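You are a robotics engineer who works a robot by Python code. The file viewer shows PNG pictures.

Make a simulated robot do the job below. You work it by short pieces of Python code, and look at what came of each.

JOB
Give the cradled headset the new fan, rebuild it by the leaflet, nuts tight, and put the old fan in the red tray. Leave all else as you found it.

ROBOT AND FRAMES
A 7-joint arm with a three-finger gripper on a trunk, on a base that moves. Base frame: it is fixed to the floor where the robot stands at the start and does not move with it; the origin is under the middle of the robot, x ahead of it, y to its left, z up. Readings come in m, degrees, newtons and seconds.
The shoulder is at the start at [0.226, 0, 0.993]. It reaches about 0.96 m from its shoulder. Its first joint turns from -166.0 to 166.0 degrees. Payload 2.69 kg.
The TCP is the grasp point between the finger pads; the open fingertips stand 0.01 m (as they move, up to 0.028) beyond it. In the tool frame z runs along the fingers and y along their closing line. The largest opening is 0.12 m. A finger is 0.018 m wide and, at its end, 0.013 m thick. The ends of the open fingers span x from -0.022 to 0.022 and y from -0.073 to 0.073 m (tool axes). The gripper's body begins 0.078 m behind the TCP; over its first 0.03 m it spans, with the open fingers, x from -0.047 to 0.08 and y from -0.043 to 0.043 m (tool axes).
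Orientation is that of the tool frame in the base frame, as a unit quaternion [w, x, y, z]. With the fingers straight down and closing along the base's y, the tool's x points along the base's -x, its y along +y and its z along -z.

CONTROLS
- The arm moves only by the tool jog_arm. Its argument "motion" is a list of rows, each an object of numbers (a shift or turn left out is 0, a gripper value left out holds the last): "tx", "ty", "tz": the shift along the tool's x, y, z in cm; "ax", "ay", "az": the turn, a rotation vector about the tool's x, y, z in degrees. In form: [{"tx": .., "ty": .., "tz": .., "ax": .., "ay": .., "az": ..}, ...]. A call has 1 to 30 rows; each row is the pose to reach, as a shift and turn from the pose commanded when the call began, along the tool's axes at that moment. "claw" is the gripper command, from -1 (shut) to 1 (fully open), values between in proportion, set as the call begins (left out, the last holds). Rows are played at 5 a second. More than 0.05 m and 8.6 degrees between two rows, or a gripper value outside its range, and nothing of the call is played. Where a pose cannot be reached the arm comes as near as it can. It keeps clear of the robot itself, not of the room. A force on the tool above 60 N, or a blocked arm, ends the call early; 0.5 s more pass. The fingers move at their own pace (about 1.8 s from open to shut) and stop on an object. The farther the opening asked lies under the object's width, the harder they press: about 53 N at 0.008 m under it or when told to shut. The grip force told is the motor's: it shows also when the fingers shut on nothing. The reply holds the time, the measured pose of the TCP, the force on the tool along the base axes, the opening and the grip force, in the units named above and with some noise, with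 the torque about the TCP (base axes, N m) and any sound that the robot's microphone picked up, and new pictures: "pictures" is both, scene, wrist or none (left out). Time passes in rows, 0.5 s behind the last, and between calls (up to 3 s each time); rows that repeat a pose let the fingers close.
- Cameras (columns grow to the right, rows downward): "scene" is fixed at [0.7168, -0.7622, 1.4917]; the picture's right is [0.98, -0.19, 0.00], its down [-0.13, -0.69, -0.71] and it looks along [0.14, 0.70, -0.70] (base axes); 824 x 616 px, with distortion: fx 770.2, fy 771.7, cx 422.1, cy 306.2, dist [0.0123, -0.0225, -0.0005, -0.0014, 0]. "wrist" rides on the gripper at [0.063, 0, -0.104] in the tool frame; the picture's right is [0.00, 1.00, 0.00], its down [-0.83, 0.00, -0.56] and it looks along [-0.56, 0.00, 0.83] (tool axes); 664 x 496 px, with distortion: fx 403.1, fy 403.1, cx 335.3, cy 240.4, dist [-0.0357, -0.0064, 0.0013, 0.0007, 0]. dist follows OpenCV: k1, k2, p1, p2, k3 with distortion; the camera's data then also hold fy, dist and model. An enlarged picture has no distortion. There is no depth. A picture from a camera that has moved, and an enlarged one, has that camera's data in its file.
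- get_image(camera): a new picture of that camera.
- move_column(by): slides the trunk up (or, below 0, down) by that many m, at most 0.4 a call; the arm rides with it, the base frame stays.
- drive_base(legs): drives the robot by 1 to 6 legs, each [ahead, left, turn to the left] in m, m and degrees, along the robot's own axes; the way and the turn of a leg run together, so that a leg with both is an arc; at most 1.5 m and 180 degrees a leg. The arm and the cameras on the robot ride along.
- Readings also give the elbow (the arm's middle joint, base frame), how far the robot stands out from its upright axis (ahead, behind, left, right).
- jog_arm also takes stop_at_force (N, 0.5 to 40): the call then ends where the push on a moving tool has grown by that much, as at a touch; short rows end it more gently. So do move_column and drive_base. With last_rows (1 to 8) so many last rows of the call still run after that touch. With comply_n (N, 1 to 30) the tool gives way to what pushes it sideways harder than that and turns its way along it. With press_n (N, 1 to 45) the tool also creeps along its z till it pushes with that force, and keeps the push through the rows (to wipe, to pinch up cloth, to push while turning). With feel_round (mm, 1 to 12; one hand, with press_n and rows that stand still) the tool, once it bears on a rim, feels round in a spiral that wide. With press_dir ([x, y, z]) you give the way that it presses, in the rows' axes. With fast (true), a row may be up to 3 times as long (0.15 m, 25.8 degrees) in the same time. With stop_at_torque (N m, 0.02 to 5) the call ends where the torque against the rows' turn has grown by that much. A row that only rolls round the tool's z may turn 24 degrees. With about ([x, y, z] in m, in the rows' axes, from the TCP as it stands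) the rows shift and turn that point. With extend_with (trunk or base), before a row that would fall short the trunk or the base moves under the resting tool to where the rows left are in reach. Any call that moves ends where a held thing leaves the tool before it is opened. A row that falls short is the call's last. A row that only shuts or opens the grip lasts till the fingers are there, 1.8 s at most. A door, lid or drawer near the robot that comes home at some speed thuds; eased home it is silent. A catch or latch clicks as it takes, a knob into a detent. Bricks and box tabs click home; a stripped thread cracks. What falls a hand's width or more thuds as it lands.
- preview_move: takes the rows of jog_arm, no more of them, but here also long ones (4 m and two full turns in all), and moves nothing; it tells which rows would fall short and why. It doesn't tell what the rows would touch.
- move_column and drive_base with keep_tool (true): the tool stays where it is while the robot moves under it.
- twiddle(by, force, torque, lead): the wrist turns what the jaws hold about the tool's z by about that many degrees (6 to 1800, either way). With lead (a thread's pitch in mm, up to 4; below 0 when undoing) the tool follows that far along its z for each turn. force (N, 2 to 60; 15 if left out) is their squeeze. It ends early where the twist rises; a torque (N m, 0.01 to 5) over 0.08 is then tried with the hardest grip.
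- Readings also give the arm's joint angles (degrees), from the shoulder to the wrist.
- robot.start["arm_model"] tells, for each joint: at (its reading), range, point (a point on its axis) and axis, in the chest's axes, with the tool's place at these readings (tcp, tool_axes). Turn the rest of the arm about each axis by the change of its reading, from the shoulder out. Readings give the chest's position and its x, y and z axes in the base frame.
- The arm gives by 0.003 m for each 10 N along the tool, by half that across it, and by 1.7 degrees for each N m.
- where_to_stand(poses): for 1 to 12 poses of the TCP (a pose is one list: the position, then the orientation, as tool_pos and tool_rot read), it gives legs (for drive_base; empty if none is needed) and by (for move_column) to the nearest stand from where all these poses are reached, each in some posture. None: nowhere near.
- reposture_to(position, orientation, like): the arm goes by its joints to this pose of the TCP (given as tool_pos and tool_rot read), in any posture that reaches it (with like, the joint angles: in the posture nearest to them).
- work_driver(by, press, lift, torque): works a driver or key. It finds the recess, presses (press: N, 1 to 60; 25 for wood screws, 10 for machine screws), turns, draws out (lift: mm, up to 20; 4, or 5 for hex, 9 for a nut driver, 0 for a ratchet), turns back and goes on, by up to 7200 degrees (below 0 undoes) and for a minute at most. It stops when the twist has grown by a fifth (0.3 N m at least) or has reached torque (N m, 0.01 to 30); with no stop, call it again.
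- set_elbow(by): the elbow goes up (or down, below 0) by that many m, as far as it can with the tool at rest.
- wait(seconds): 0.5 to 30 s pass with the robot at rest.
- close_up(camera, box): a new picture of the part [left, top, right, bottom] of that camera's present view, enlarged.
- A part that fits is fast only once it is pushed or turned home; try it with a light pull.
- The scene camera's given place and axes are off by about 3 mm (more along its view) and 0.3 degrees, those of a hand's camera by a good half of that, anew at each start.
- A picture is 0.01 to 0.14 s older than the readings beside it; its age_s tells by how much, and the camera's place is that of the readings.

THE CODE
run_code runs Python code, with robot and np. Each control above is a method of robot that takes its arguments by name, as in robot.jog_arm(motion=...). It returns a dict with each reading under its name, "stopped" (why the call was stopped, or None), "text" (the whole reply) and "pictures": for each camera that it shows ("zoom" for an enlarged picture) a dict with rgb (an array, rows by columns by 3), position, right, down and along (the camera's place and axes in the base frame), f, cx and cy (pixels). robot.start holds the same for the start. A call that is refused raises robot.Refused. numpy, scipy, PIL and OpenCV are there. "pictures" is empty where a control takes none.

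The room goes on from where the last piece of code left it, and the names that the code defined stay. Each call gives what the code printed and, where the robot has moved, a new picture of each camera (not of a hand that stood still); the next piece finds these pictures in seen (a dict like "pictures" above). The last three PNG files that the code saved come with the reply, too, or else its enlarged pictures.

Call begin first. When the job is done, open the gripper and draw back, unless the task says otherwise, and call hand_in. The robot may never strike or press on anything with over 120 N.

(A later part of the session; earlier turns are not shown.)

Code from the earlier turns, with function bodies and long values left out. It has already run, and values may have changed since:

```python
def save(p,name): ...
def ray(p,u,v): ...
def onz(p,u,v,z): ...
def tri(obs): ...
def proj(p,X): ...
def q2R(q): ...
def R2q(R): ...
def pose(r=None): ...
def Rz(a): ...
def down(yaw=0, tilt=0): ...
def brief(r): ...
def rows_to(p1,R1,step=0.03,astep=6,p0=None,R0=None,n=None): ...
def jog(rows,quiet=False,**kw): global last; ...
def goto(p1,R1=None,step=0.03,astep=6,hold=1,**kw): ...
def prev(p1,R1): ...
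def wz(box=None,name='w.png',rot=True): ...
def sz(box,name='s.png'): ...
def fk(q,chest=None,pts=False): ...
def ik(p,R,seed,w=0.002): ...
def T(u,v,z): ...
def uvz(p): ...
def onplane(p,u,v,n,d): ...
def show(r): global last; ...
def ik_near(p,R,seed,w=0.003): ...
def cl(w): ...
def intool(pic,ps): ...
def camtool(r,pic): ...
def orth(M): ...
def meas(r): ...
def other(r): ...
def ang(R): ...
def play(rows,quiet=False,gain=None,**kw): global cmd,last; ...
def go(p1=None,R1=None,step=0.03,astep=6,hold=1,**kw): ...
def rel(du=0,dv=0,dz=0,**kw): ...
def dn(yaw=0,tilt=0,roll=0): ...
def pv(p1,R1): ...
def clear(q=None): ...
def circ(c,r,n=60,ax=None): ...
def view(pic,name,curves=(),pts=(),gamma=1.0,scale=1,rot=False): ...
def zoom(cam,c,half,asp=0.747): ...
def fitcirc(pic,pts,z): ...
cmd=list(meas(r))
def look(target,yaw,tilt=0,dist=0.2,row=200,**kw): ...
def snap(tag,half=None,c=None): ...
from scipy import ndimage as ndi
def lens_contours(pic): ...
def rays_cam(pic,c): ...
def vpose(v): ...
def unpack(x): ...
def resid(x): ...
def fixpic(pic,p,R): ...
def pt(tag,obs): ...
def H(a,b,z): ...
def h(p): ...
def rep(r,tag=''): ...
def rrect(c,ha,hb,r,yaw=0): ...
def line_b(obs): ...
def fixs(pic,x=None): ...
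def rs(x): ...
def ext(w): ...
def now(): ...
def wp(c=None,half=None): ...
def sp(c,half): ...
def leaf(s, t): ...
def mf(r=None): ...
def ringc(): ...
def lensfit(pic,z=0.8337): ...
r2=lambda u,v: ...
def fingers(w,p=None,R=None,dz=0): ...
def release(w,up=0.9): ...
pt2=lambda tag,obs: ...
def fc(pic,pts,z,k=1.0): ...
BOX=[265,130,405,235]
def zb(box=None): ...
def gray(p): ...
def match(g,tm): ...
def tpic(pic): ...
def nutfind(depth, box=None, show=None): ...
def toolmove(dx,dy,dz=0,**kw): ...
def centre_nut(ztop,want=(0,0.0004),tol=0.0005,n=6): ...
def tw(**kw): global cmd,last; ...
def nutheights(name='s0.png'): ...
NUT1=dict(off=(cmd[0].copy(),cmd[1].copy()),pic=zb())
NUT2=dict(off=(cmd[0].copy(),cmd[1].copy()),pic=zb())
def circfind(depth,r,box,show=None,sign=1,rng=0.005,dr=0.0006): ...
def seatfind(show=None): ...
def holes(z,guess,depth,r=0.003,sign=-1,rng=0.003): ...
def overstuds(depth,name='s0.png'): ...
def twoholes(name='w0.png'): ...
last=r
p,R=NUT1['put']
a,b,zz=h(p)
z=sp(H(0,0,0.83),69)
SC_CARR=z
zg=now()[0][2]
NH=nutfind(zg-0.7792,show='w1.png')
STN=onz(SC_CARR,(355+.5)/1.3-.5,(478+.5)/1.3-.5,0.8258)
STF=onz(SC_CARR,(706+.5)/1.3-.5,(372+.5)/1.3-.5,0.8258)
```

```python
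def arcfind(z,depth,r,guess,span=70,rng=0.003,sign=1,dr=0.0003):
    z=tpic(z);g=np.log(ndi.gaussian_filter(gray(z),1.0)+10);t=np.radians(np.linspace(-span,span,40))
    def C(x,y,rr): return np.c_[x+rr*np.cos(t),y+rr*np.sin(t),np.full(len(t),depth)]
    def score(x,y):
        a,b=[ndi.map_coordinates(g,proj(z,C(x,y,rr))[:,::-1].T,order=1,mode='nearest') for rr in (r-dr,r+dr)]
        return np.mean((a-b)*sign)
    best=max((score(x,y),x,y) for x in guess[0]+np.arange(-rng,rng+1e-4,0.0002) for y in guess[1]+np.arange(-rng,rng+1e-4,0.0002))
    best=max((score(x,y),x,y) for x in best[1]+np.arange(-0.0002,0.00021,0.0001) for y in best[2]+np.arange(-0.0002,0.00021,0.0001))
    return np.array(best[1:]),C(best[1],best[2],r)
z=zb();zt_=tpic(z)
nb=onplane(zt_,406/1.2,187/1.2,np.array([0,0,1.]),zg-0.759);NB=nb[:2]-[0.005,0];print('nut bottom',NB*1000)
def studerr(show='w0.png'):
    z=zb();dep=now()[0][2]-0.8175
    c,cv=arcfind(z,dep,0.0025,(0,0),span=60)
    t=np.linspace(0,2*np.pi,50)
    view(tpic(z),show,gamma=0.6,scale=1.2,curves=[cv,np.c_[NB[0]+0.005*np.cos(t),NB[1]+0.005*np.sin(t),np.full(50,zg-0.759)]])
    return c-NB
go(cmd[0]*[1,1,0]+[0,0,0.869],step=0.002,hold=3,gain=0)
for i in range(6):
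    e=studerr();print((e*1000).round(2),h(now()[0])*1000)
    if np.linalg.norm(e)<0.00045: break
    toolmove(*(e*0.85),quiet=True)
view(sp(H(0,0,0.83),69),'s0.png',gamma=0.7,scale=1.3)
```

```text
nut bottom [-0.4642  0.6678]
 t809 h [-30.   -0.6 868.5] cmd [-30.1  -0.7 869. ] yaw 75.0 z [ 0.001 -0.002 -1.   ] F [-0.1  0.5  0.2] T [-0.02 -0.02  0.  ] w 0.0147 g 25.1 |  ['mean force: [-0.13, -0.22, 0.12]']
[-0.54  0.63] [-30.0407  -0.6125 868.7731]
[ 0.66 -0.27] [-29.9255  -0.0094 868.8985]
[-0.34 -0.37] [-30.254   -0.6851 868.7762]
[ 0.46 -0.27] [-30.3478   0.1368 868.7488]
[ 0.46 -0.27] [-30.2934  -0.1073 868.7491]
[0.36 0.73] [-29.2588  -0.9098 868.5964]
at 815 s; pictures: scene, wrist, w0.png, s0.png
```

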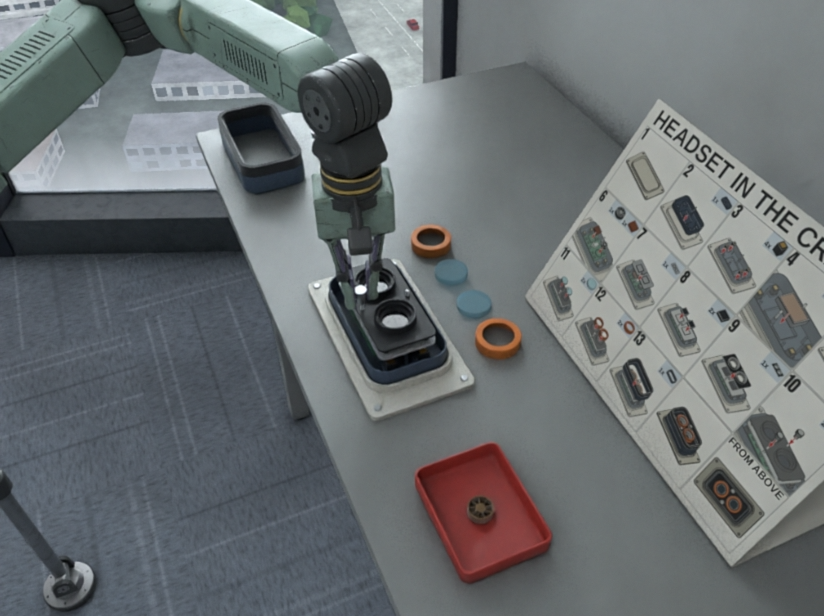

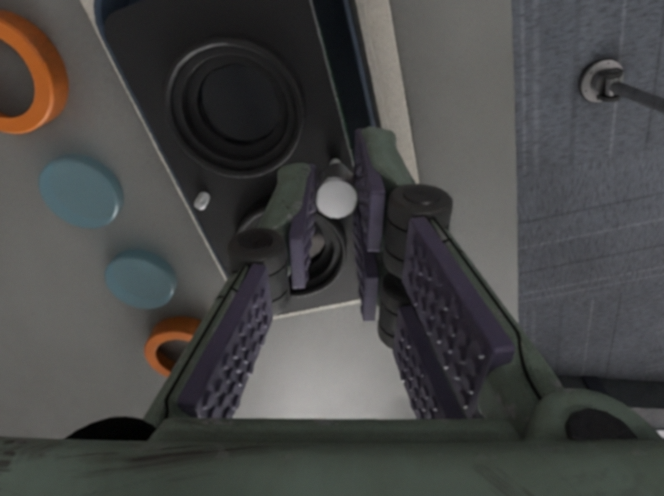

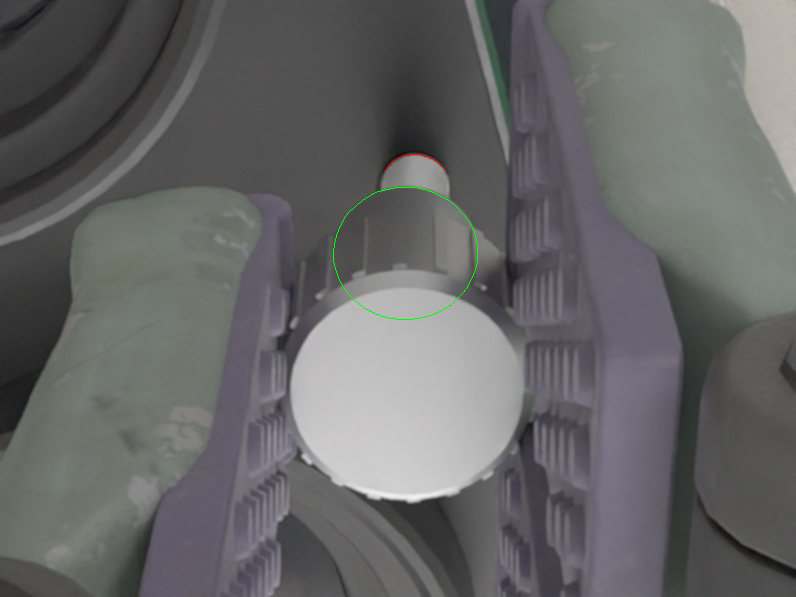

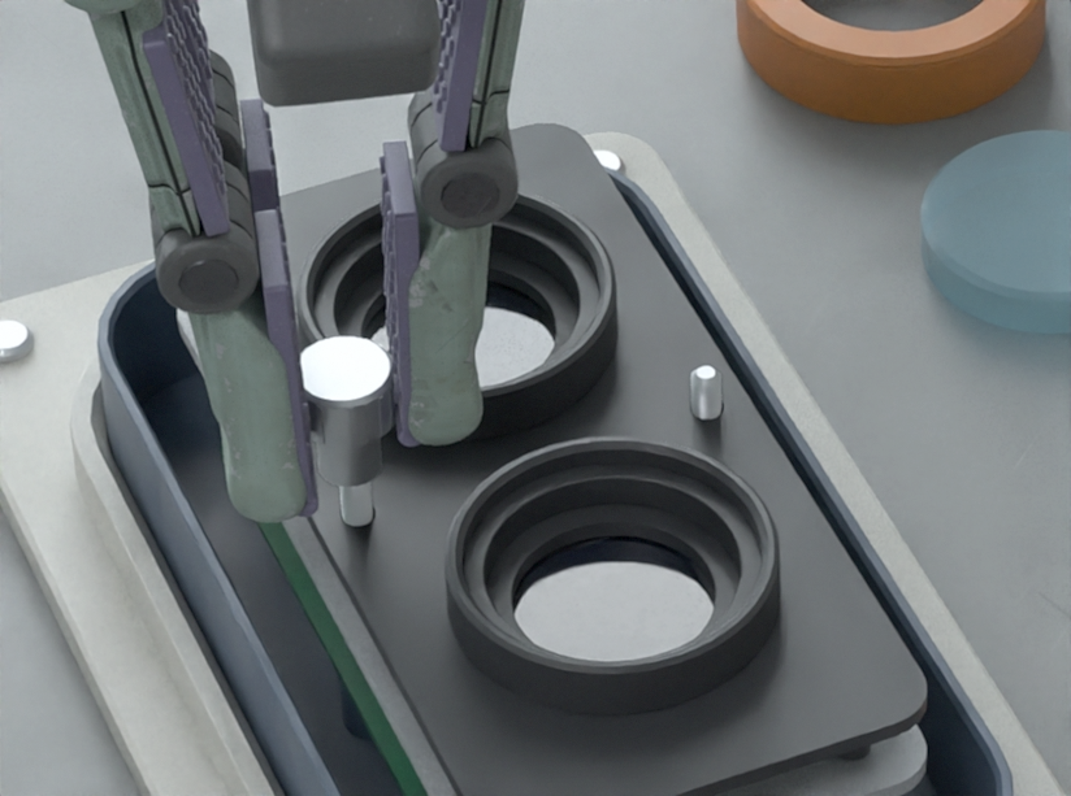

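```python
for i in range(4):
    e=studerr();print((e*1000).round(2),h(now()[0])*1000)
    if np.linalg.norm(e)<0.0006 or i==3: break
    toolmove(*(e*0.7),quiet=True)
rel(0,0,-0.011,step=0.0005,stop_at_force=3,hold=0)
view(zb(),'w0.png',gamma=0.6,scale=1.2)
view(sp(H(0,0,0.83),69),'s0.png',gamma=0.7,scale=1.3)
```

```text
[-0.54 -0.47] [-30.8488  -0.671  868.8228]
[ 0.66 -0.27] [-30.0057  -0.4181 868.4126]
[-0.44 -0.37] [-30.3284  -0.9328 868.5408]
 t820 h [-30.5  -1.5 862.9] cmd [-30.5  -1.5 862.9] yaw 75.0 z [ 0.001 -0.001 -1.   ] F [ 0.   0.1 -0.2] T [0.03 0.   0.01] w 0.0147 g 24.9 | stopped in row 14: the force on the tool changed by as much as was ask []
at 820 s; pictures: scene, wrist, w0.png, s0.png
```

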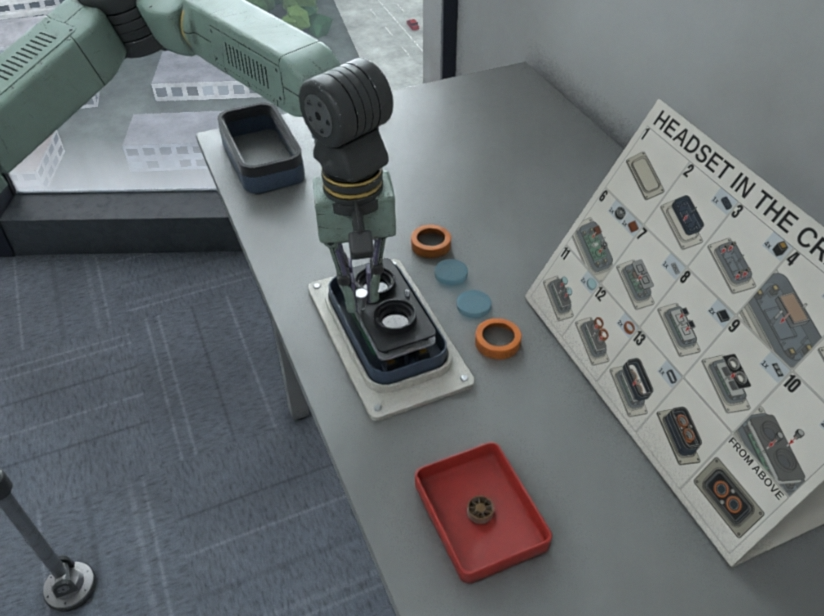

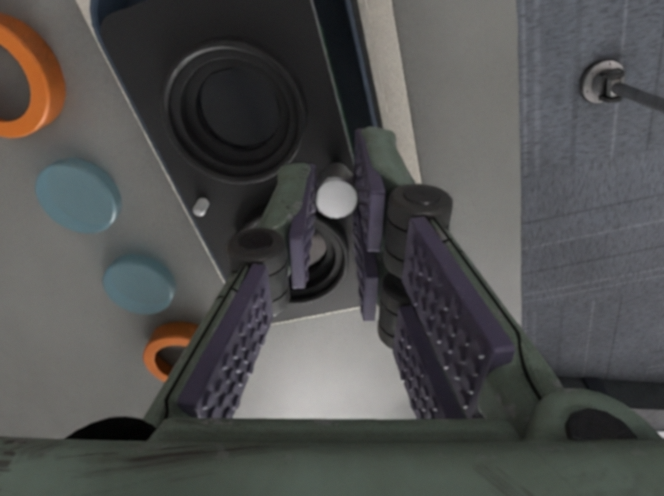

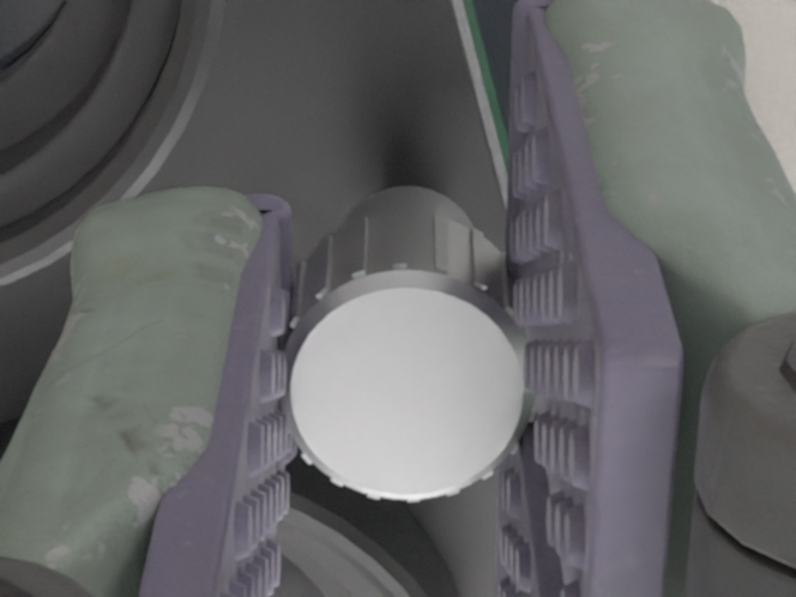

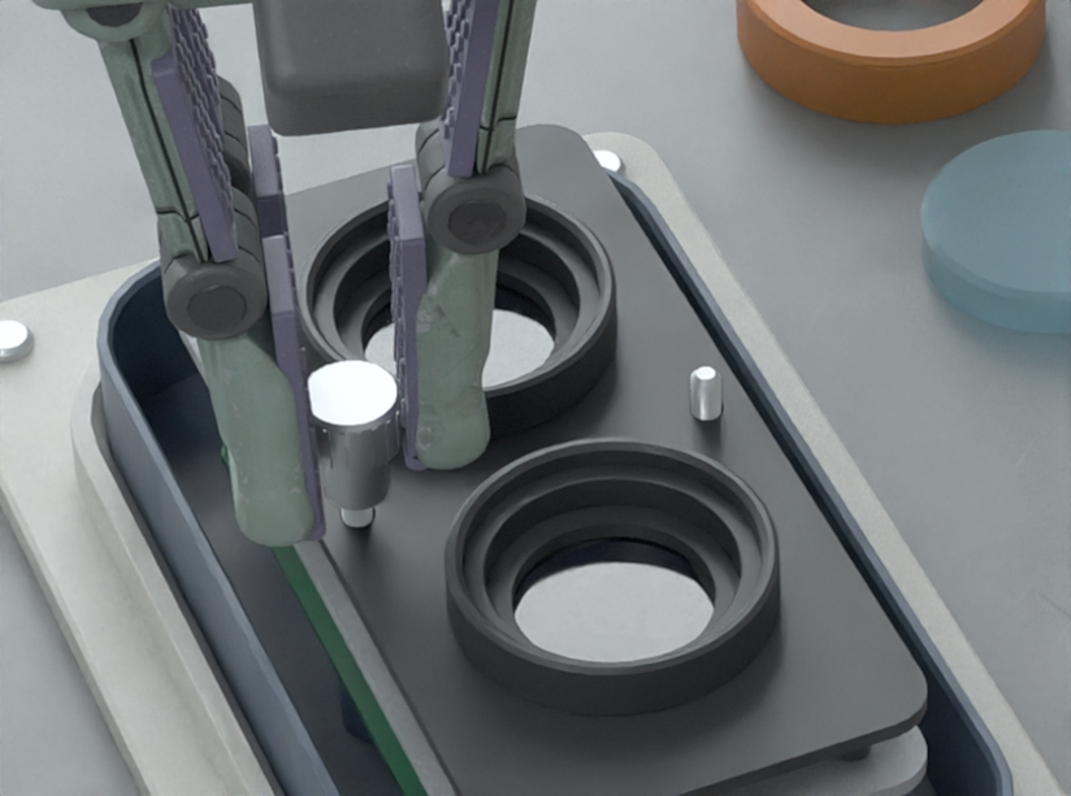

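```python
def spin(total,c,stepdeg=15,hold=2,**kw):
    n=int(np.ceil(abs(total)/stepdeg));rows=[]
    c3=np.array([c[0],c[1],0])
    for k in range(1,n+1):
        th=total*k/n;d=(c3-Rz(th)@c3)*100
        # rotation vectors beyond 180 degrees are given as they are
        rows.append(dict(tx=float(d[0]),ty=float(d[1]),az=float(th)))
    return play(rows+[rows[-1]]*hold,**kw)
play([{}]*5,press_n=4)
spin(-175,NB,press_n=3)
spin(175,NB,press_n=4)
spin(90,NB,press_n=4)
print(last['joint angles'])
view(sp(H(0,0,0.83),69),'s0.png',gamma=0.7,scale=1.3)
```

```text
t821 h [-29.9  -1.1 860. ] cmd [-29.9  -1.1 860. ] yaw 74.9 z [ 0.001 -0.001 -1.   ] F [ 0.9  1.5 -0.1] T [ 0.01 -0.02  0.  ] w 0.0147 g 24.9 |  ['mean force: [-0.2, 1.06, 1.91]']
 t824 h [-31.3  -1.1 855.2] cmd [-31.3  -1.1 855.2] yaw 250.1 z [-0.     0.001 -1.   ] F [0.6 1.7 2.5] T [-0.03 -0.   -0.11] w 0.0143 g 24.0 |  ['mean force: [-0.3, 0.45, 2.66]']
 t827 h [-29.4  -1.3 854.6] cmd [-29.4  -1.3 854.6] yaw 74.9 z [-0.     0.005 -1.   ] F [1.4 2.2 2.7] T [-0.04  0.03  0.01] w 0.0143 g 23.6 |  ['mean force: [0.58, 2.37, 3.65]']
 t829 h [-30.7  -0.9 855.2] cmd [-30.7  -0.9 855.2] yaw -15.0 z [ 0.     0.009 -1.   ] F [0.9 1.7 5.1] T [ 0.09 -0.1   0.07] w 0.0143 g 23.9 |  ['mean force: [0.23, 2.67, 3.19]']
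[-38.5, 98.3, 81.7, 109.0, 79.6, 95.5, 123.3]
at 829 s; pictures: scene, wrist, s0.png
```

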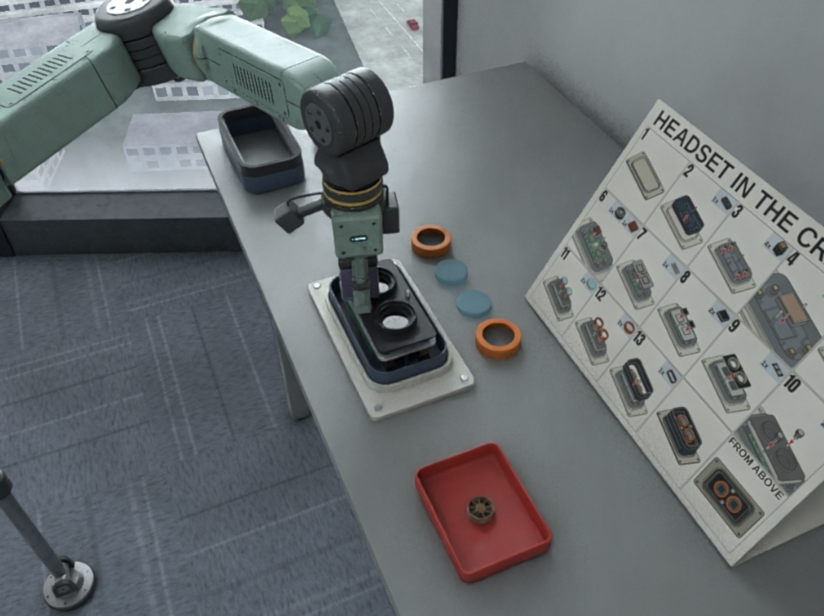

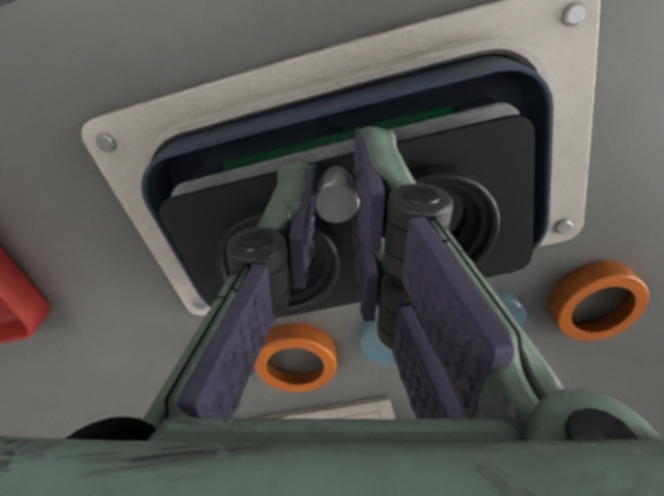

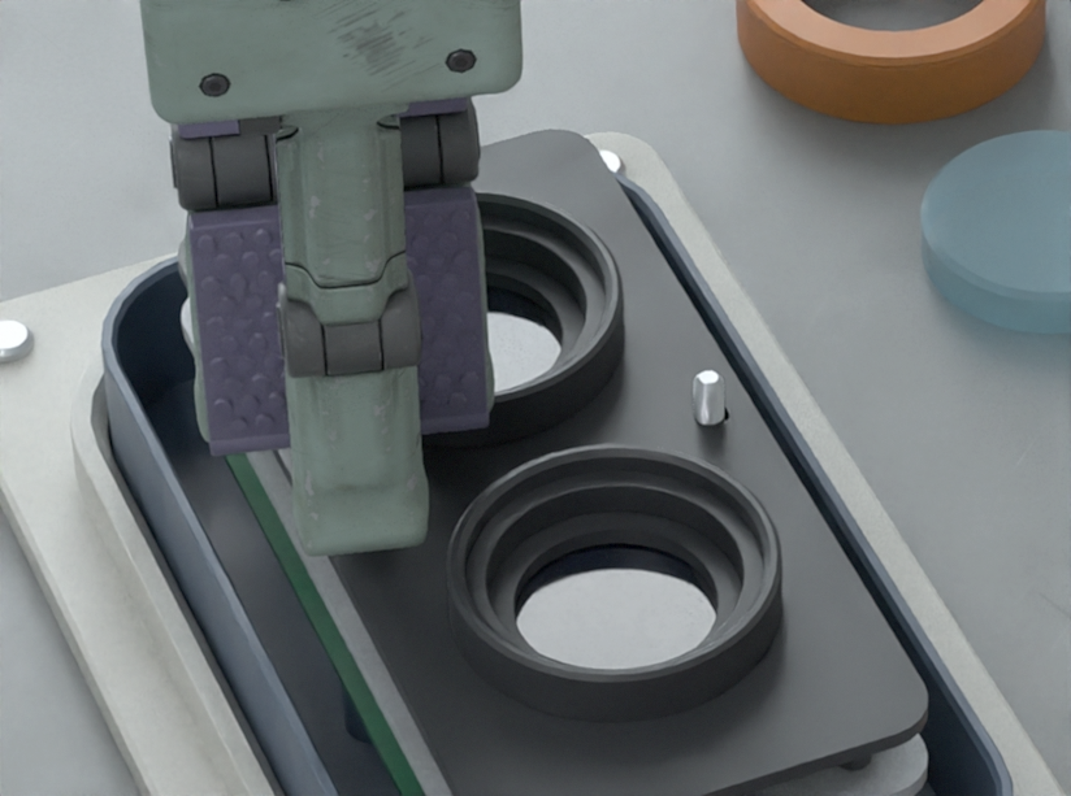

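```python
print(h(cmd[0])*1000)
r=robot.wait(seconds=0.6); print(r['text'])
for i in range(4):
    r=rel(0,0,0.0008,step=0.0008,hold=3,quiet=True,pictures='none'); print((h(meas(r)[0])*1000).round(1), mf(r).round(2), r['stopped'])
    if mf(r)[2]<-2.5: break
```

```text
[-30.6521  -0.9233 855.1864]
time: 829.6
tool_pos: [0.7692, -0.0887, 0.855]
tool_rot: [-0.001, 0.02, 1.0, 0.005]
contact_force: [0.3, 2.7, 4.6]
mean force: [0.72, 2.94, 4.39]
wrist_torque: [0.1, -0.04, 0.03]
width: 0.0143
grip_force: 23.6
joint angles: [-38.5, 98.3, 81.7, 108.9, 79.6, 95.5, 123.3]
elbow: [0.554, 0.1985, 1.0507]
trunk travel left (down, up): [-0.572, 0.041]
robot x, y, heading: [0.0851, -0.1042, 12.6]
stands out: [0.722, 0.306, 0.306, 0.306]
chest position: [0.2068, -0.0779, 0.9954]
chest axes: [[0.9764, 0.216, 0.0003], [-0.216, 0.9764, -0.0002], [-0.0003, 0.0001, 1.0]]
[-30.6  -1.  855. ] [1.2  2.44 2.92] None
[-30.5  -1.1 855. ] [1.37 2.49 0.16] None
[-30.6  -1.  855. ] [ 1.14  2.19 -2.04] None
[-30.9  -1.1 855. ] [ 1.97  1.79 -2.22] None
at 834 s; pictures: scene, wrist
```

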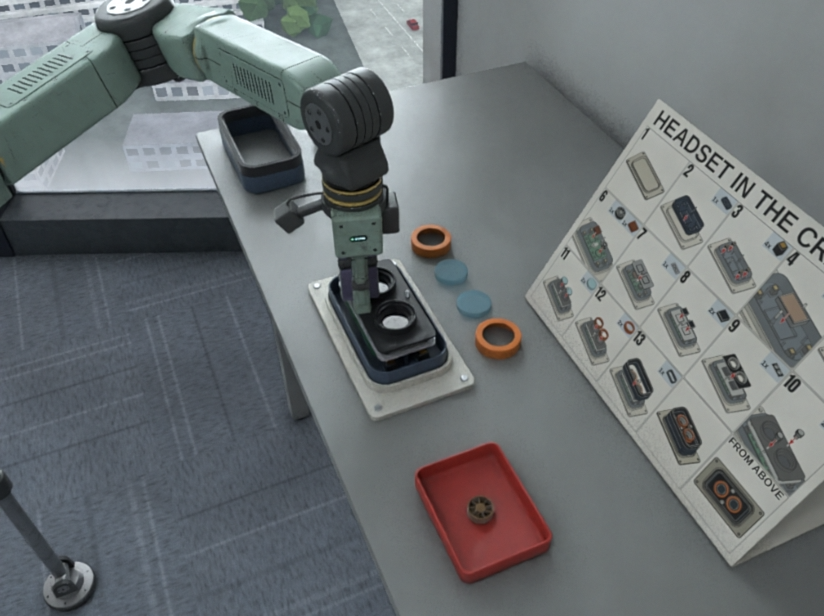

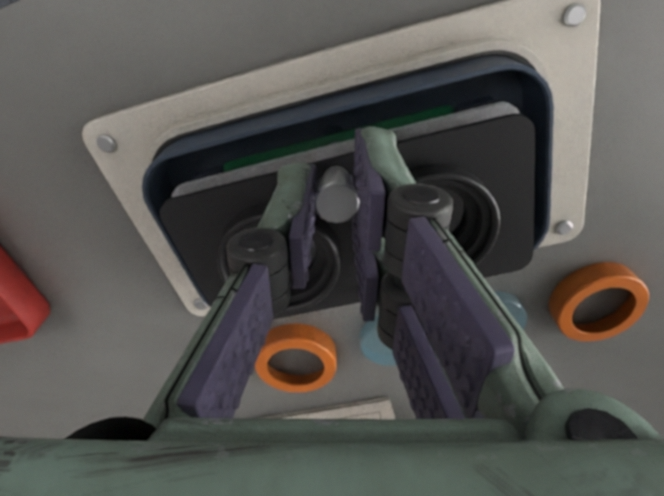

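```python
print((h(cmd[0])*1000).round(1))
r=rel(0,0,-0.0014,step=0.0007,hold=2,quiet=True,pictures='none'); print(mf(r))
r=play([{}]*4,claw=cl(0.022)); 
r=go(H(-0.0300,-0.0008,0.872),step=0.005,hold=2)
r=go(H(-0.0300,-0.0008,0.872),dn(75),astep=8,hold=2)
z=nutheights()
print(r['joint angles'])
```

```text
[-30.7  -0.9 858.4]
[1.2719 2.3792 0.24  ]
 t836 h [-32.   -2.5 855.3] cmd [-30.7  -0.9 857. ] yaw -15.1 z [-0.003 -0.001 -1.   ] F [ 0.3 -1.3  3. ] T [ 0.03 -0.05 -0.02] w 0.022 g 0.0 |  ['mean force: [0.28, 0.04, 1.99]']
 t837 h [-30.5  -2.8 870.5] cmd [-30.1  -1.2 871.7] yaw -15.1 z [-0.004 -0.    -1.   ] F [ 0.4 -0.6  0.2] T [-0.01  0.02 -0.03] w 0.0225 g 0.0 |  ['mean force: [-0.11, 0.19, 0.25]']
 t840 h [-30.4  -1.7 869.3] cmd [-30.1  -1.  871.5] yaw 75.0 z [-0.001 -0.001 -1.   ] F [-1.1 -0.3 -0.3] T [0.02 0.02 0.04] w 0.0225 g 0.1 |  ['mean force: [0.18, -0.09, -0.13]']
[-39.6, 106.7, 85.4, 108.2, 72.6, 89.0, 35.6]
at 840 s; pictures: scene, wrist, s0.png
```

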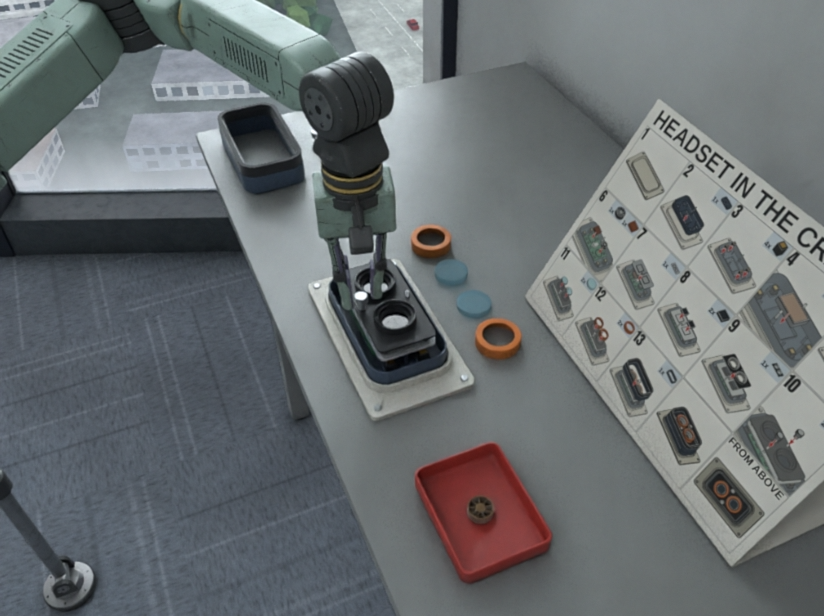

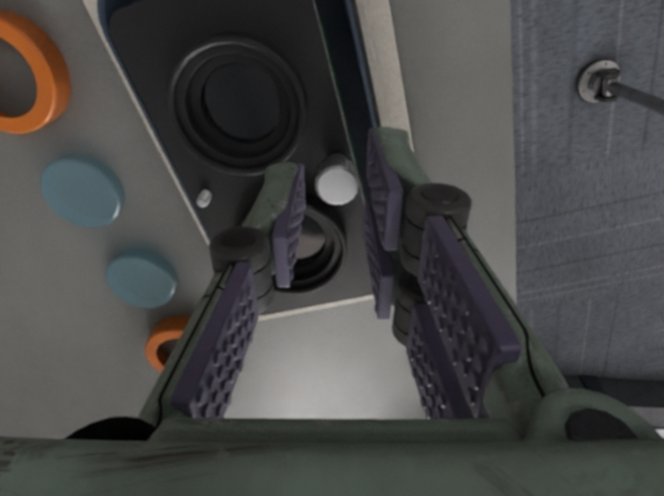

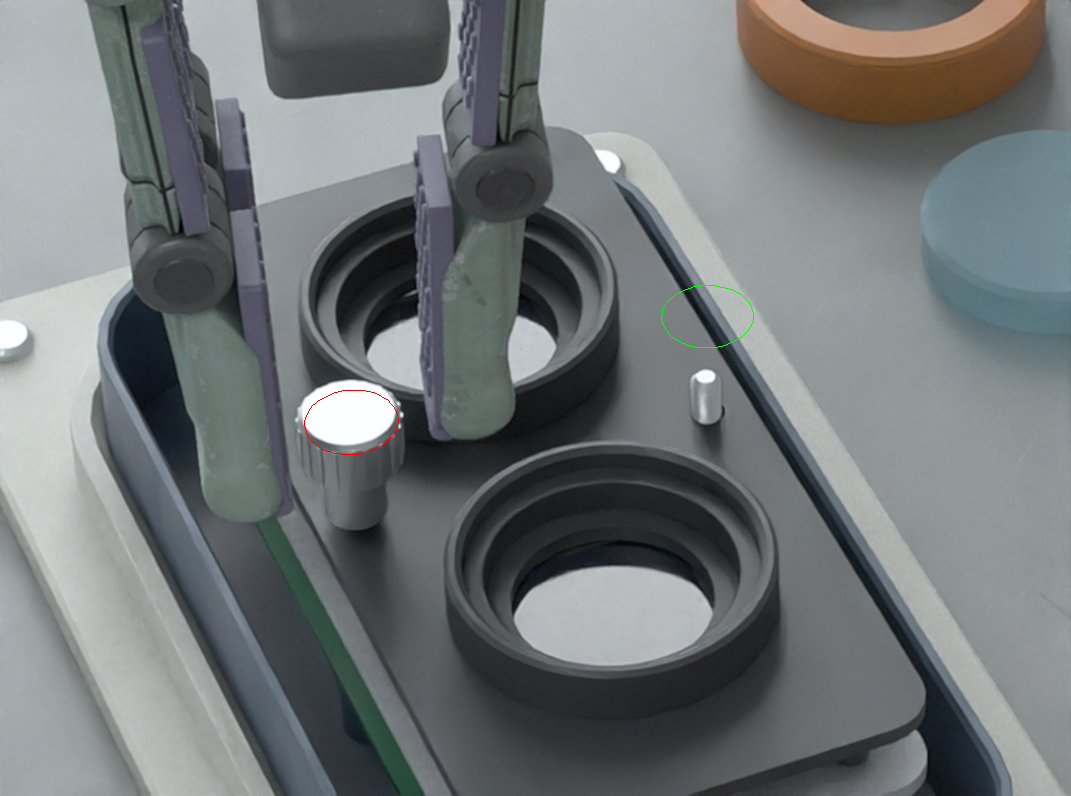

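```python
r=play([{}]*3,claw=cl(0.026),quiet=True)
r=go(H(-0.0300,-0.0005,0.8615),dn(75),step=0.004,hold=3,stop_at_force=4)
centre_nut(0.8393)
print((h(now()[0])*1000).round(1), (h(meas(last)[0])*1000).round(1))
```

```text
t842 h [-29.8  -0.5 859.9] cmd [-30.   -0.5 861.2] yaw 75.0 z [-0.001 -0.001 -1.   ] F [-0.4  0.1  0.4] T [-0.03  0.02 -0.02] w 0.0263 g 0.2 |  ['mean force: [0.16, -0.06, -0.01]']
  err [-0.   0.4]
[-29.9  -0.5 860.5] [-29.8  -0.5 859.9]
at 843 s; pictures: scene, wrist, w0.png
```

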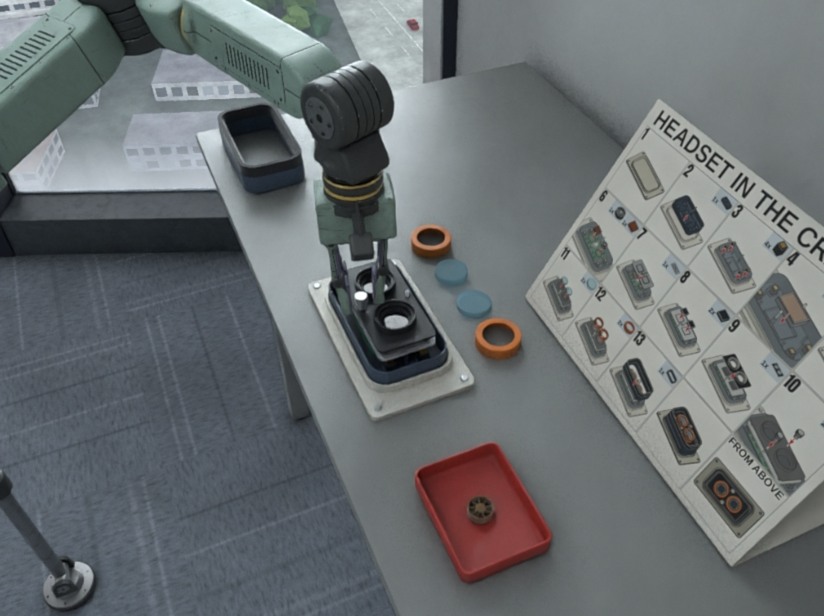

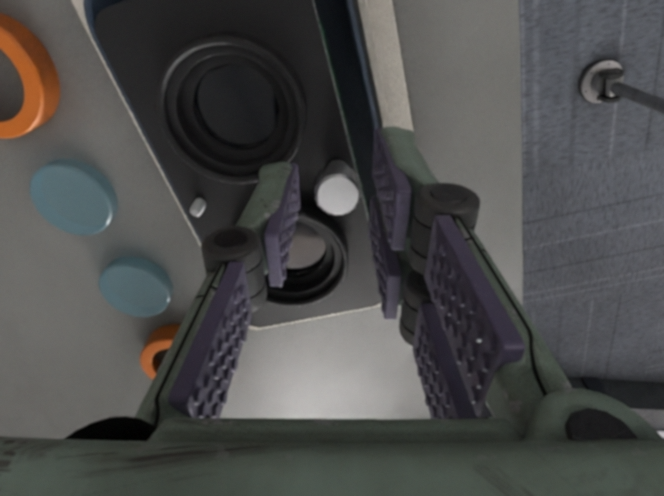

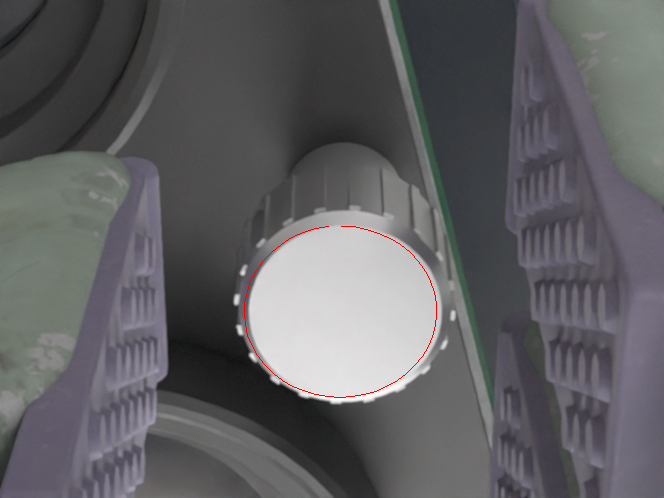

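```python
r=tw(by=1100,lead=0.8,force=20)
print(r['text'])
z=nutheights()
```

```text
t907 h [-30.2  -0.8 857.2] cmd [-30.2  -0.8 857.2] yaw 54.5 z [-0.006 -0.011 -1.   ] F [ 0.7 -0.1 -0.3] T [0.   0.   0.06] w 0.022 g 0.1 |  ['mean force: [0.04, 0.1, -0.1]', 'fingers rolled: 1100.0', 'strokes: 8']
[-39.8, 103.4, 85.0, 108.7, 75.0, 89.8, 55.7]
time: 906.9
tool_pos: [0.7695, -0.0884, 0.8572]
tool_rot: [-0.005, -0.553, 0.833, -0.004]
contact_force: [0.7, 0.1, -0.3]
mean force: [0.04, 0.1, -0.1]
wrist_torque: [0.0, 0.0, 0.06]
width: 0.022
grip_force: 0.1
joint angles: [-39.8, 103.4, 85.0, 108.7, 75.0, 89.8, 55.7]
elbow: [0.5458, 0.1988, 1.0835]
trunk travel left (down, up): [-0.572, 0.041]
robot x, y, heading: [0.0851, -0.1042, 12.6]
stands out: [0.723, 0.306, 0.306, 0.306]
chest position: [0.2071, -0.078, 0.9953]
chest axes: [[0.9764, 0.216, 0.0], [-0.216, 0.9764, 0.0], [0.0, 0.0, 1.0]]
fingers rolled: 1100.0
strokes: 8
at 907 s; pictures: scene, wrist, s0.png
```

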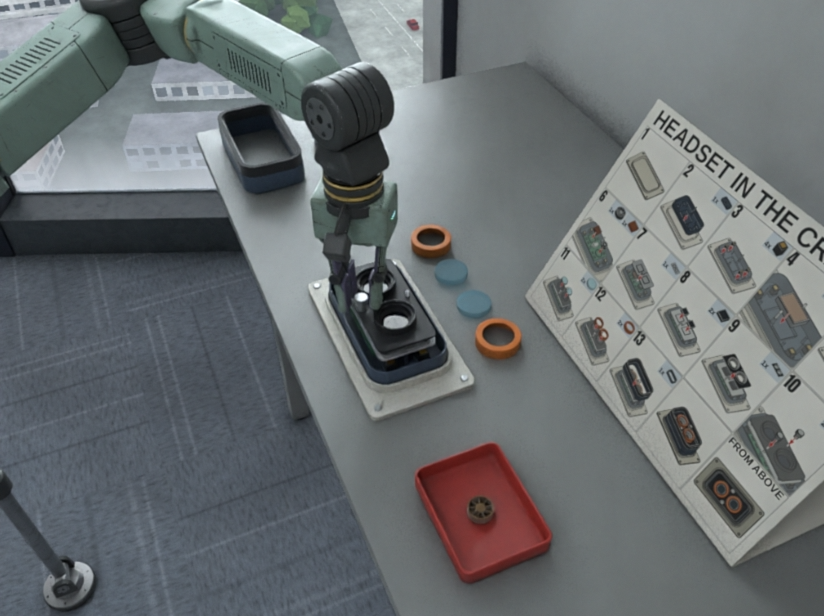

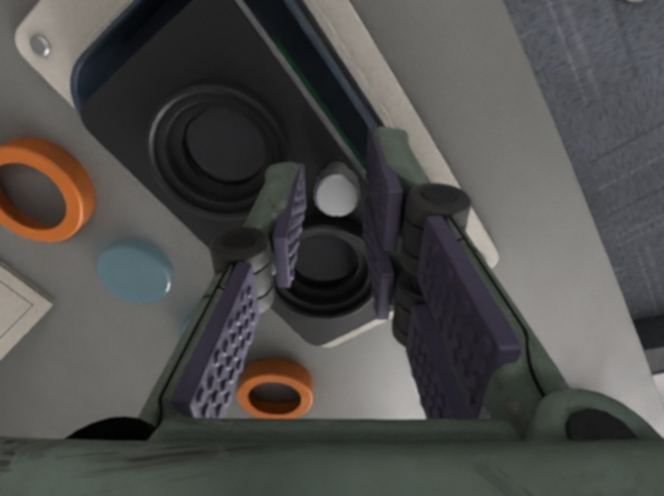

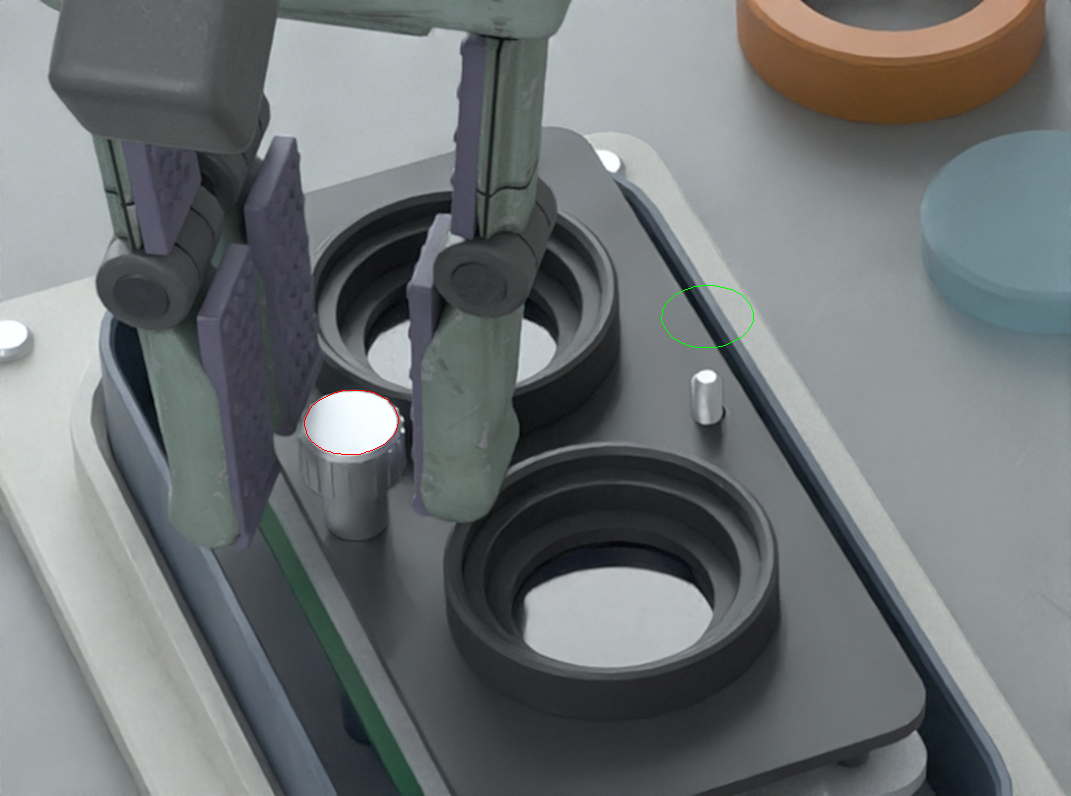

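```python
r=go(H(-0.0300,-0.0005,0.8592),dn(75),step=0.004,hold=3)
centre_nut(0.8376)
r=tw(by=400,lead=0.8,force=20)
print(r['text'])
z=nutheights()
```

```text
t908 h [-29.3   0.3 859.4] cmd [-29.9  -0.3 859.2] yaw 74.9 z [-0.002 -0.007 -1.   ] F [-0.3  0.1  0.5] T [0.03 0.02 0.  ] w 0.022 g 0.1 |  ['mean force: [0.03, 0.02, 0.45]']
  err [0.9 0.4]
  err [-0.   0.3]
 t948 h [-29.5  -0.1 858.2] cmd [-29.5  -0.1 858.2] yaw 128.8 z [ 0.004  0.002 -1.   ] F [-0.2  0.2 -0.5] T [-0.03 -0.04 -0.02] w 0.022 g 0.4 | it turns too hard, or the strokes slip, at about 0.23 N m ['mean force: [0.0, 0.03, -0.15]', 'fingers rolled: 212.0', 'strokes: 6', 'stopped: it turns too hard, or the strokes slip, at about 0.23 N m']
[-39.9, 111.1, 90.1, 109.0, 70.2, 83.1, -16.9]
time: 948.3
tool_pos: [0.77, -0.0876, 0.8582]
tool_rot: [-0.002, 0.944, -0.33, 0.001]
contact_force: [-0.2, 0.2, -0.5]
mean force: [0.0, 0.03, -0.15]
wrist_torque: [-0.02, -0.05, -0.02]
width: 0.022
grip_force: 0.4
joint angles: [-39.9, 111.1, 90.1, 109.0, 70.2, 83.1, -16.9]
elbow: [0.5387, 0.1857, 1.1258]
trunk travel left (down, up): [-0.572, 0.041]
robot x, y, heading: [0.0851, -0.1042, 12.6]
stands out: [0.737, 0.306, 0.306, 0.306]
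chest position: [0.2071, -0.078, 0.9953]
chest axes: [[0.9764, 0.216, 0.0], [-0.216, 0.9764, 0.0], [0.0, 0.0, 1.0]]
fingers rolled: 212.0
strokes: 6
stopped: it turns too hard, or the strokes slip, at about 0.23 N m
at 948 s; pictures: scene, wrist, w0.png, s0.png
```

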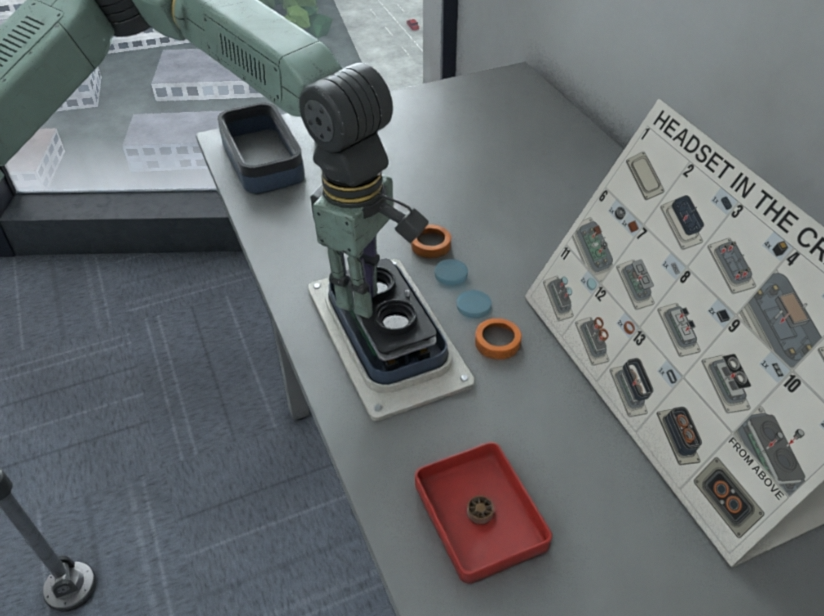

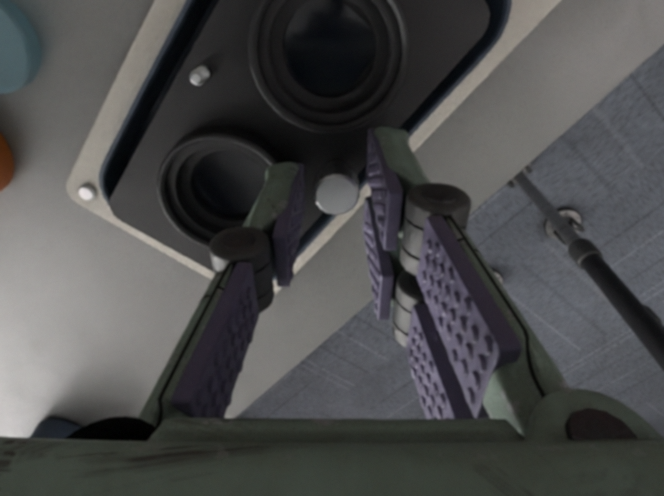

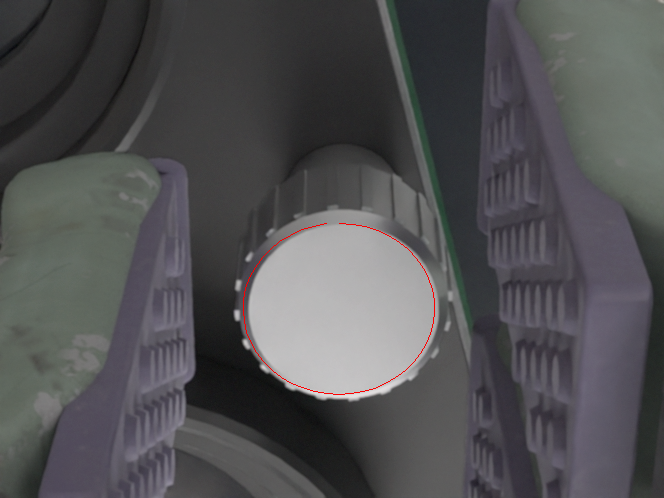

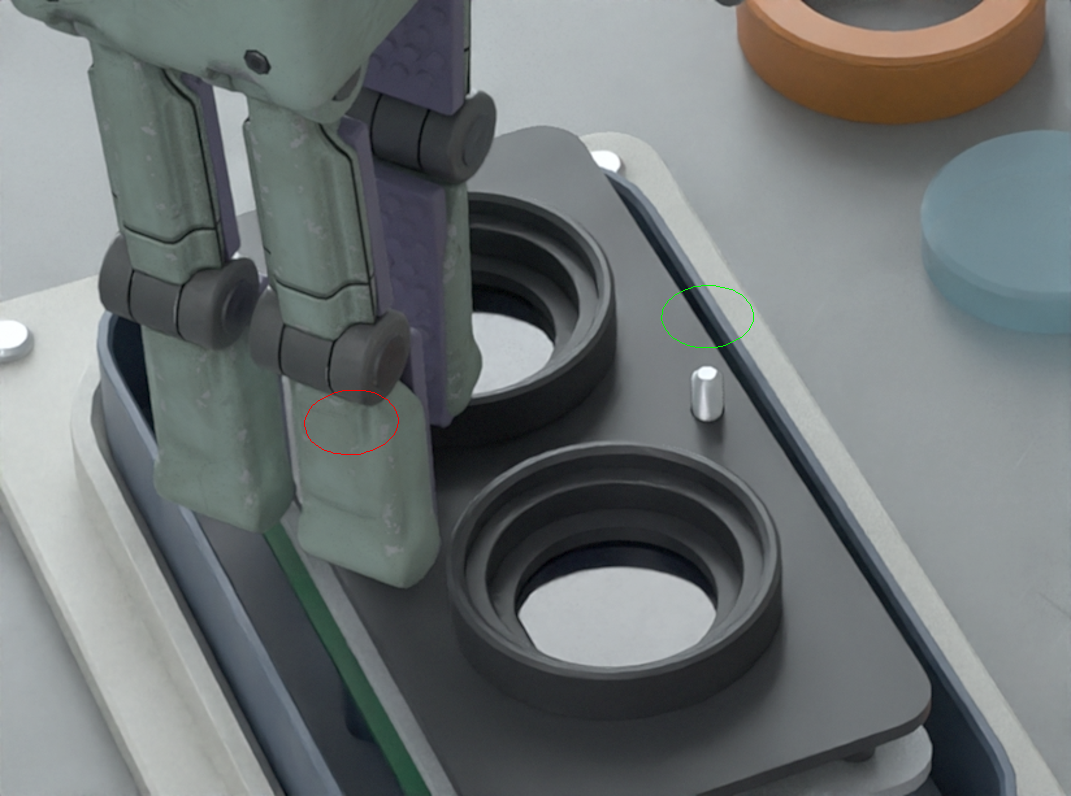

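```python
r=rel(0,0,0.02,step=0.007,hold=0,quiet=True)
r=go(H(-0.03,0,0.92),dn(90),step=0.02,hold=1)
z=nutheights()
print(NUT2['put'], h(NUT2['put'][0]) if isinstance(NUT2['put'],(list,tuple)) else None)
print(NUT2['off'])
print(NB,zg,BOX)
```

```text
t951 h [-30.2  -0.2 919.3] cmd [-30.   -0.  919.9] yaw 90.2 z [-0.001 -0.002 -1.   ] F [ 0.4 -0.5  0.6] T [ 0.03  0.02 -0.02] w 0.022 g 0.2 |  []
(array([0.7552, 0.3853, 0.7991]), array([[ 0.2235, -0.9747,  0.0001],
       [-0.9747, -0.2235,  0.0033],
       [-0.0032, -0.0008, -1.    ]])) [0.0596 0.4645 0.7991]
(array([ 0.8272, -0.075 ,  0.8632]), array([[-0.2219,  0.9751,  0.0031],
       [ 0.9751,  0.222 , -0.0025],
       [-0.0031,  0.0025, -1.    ]]))
[-0.0005  0.0007] 0.7992060071381479 [265, 130, 405, 235]
at 951 s; pictures: scene, wrist, s0.png
```

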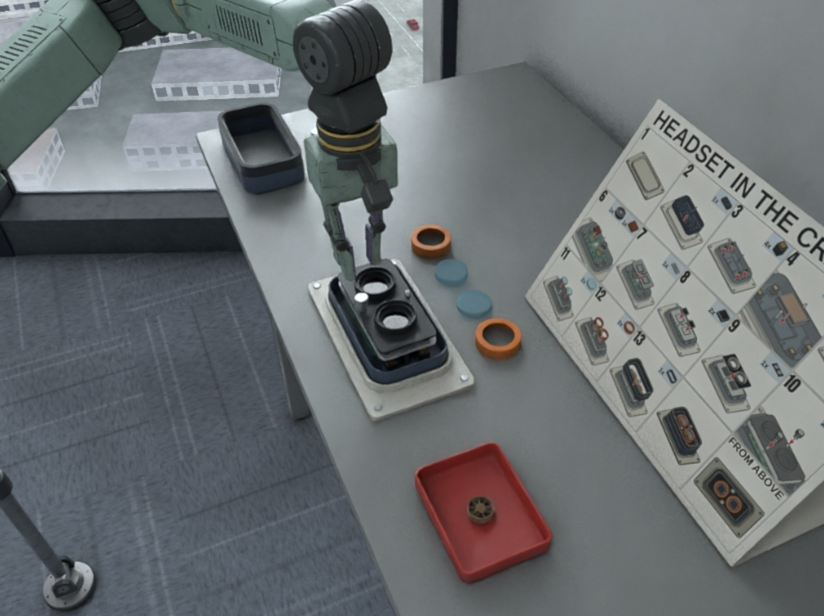

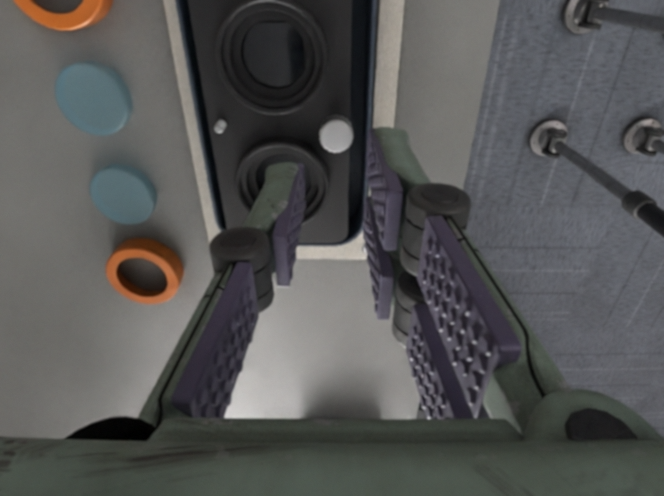

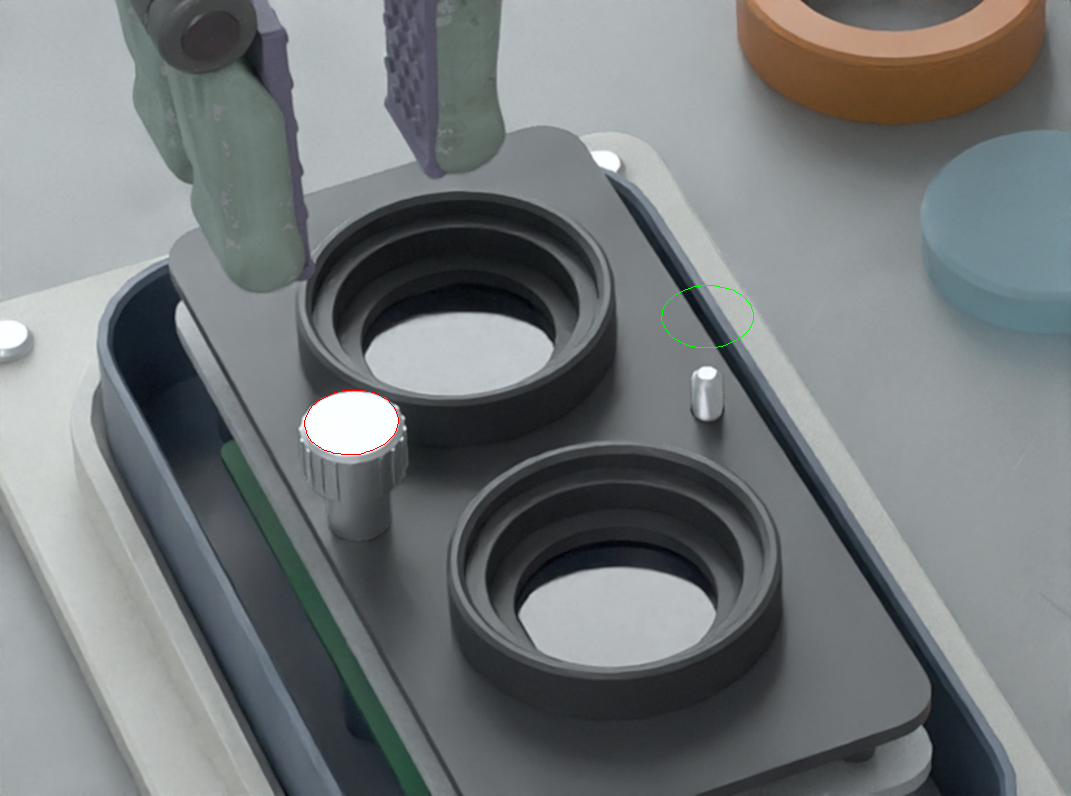

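```python
p2=NUT2['put'][0].copy()
r=go(np.r_[p2[:2],0.92],dn(90),step=0.04,hold=0,claw=cl(0.03),quiet=True)
r=go(np.r_[p2[:2],0.825],dn(90),step=0.02,hold=3)
z=wp(np.r_[p2[:2],0.7792],70)
view(z,'w0.png',gamma=0.7,curves=[circ(np.r_[p2[:2],0.7792],0.0072)])
```

```text
t956 h [ 59.2 464.4 824.6] cmd [ 59.5 464.5 824.9] yaw 90.3 z [-0.002 -0.002 -1.   ] F [-0.2 -0.4 -0.1] T [0.06 0.02 0.03] w 0.0302 g 0.0 |  ['mean force: [0.15, -0.35, -0.57]']
at 956 s; pictures: scene, wrist, w0.png
```

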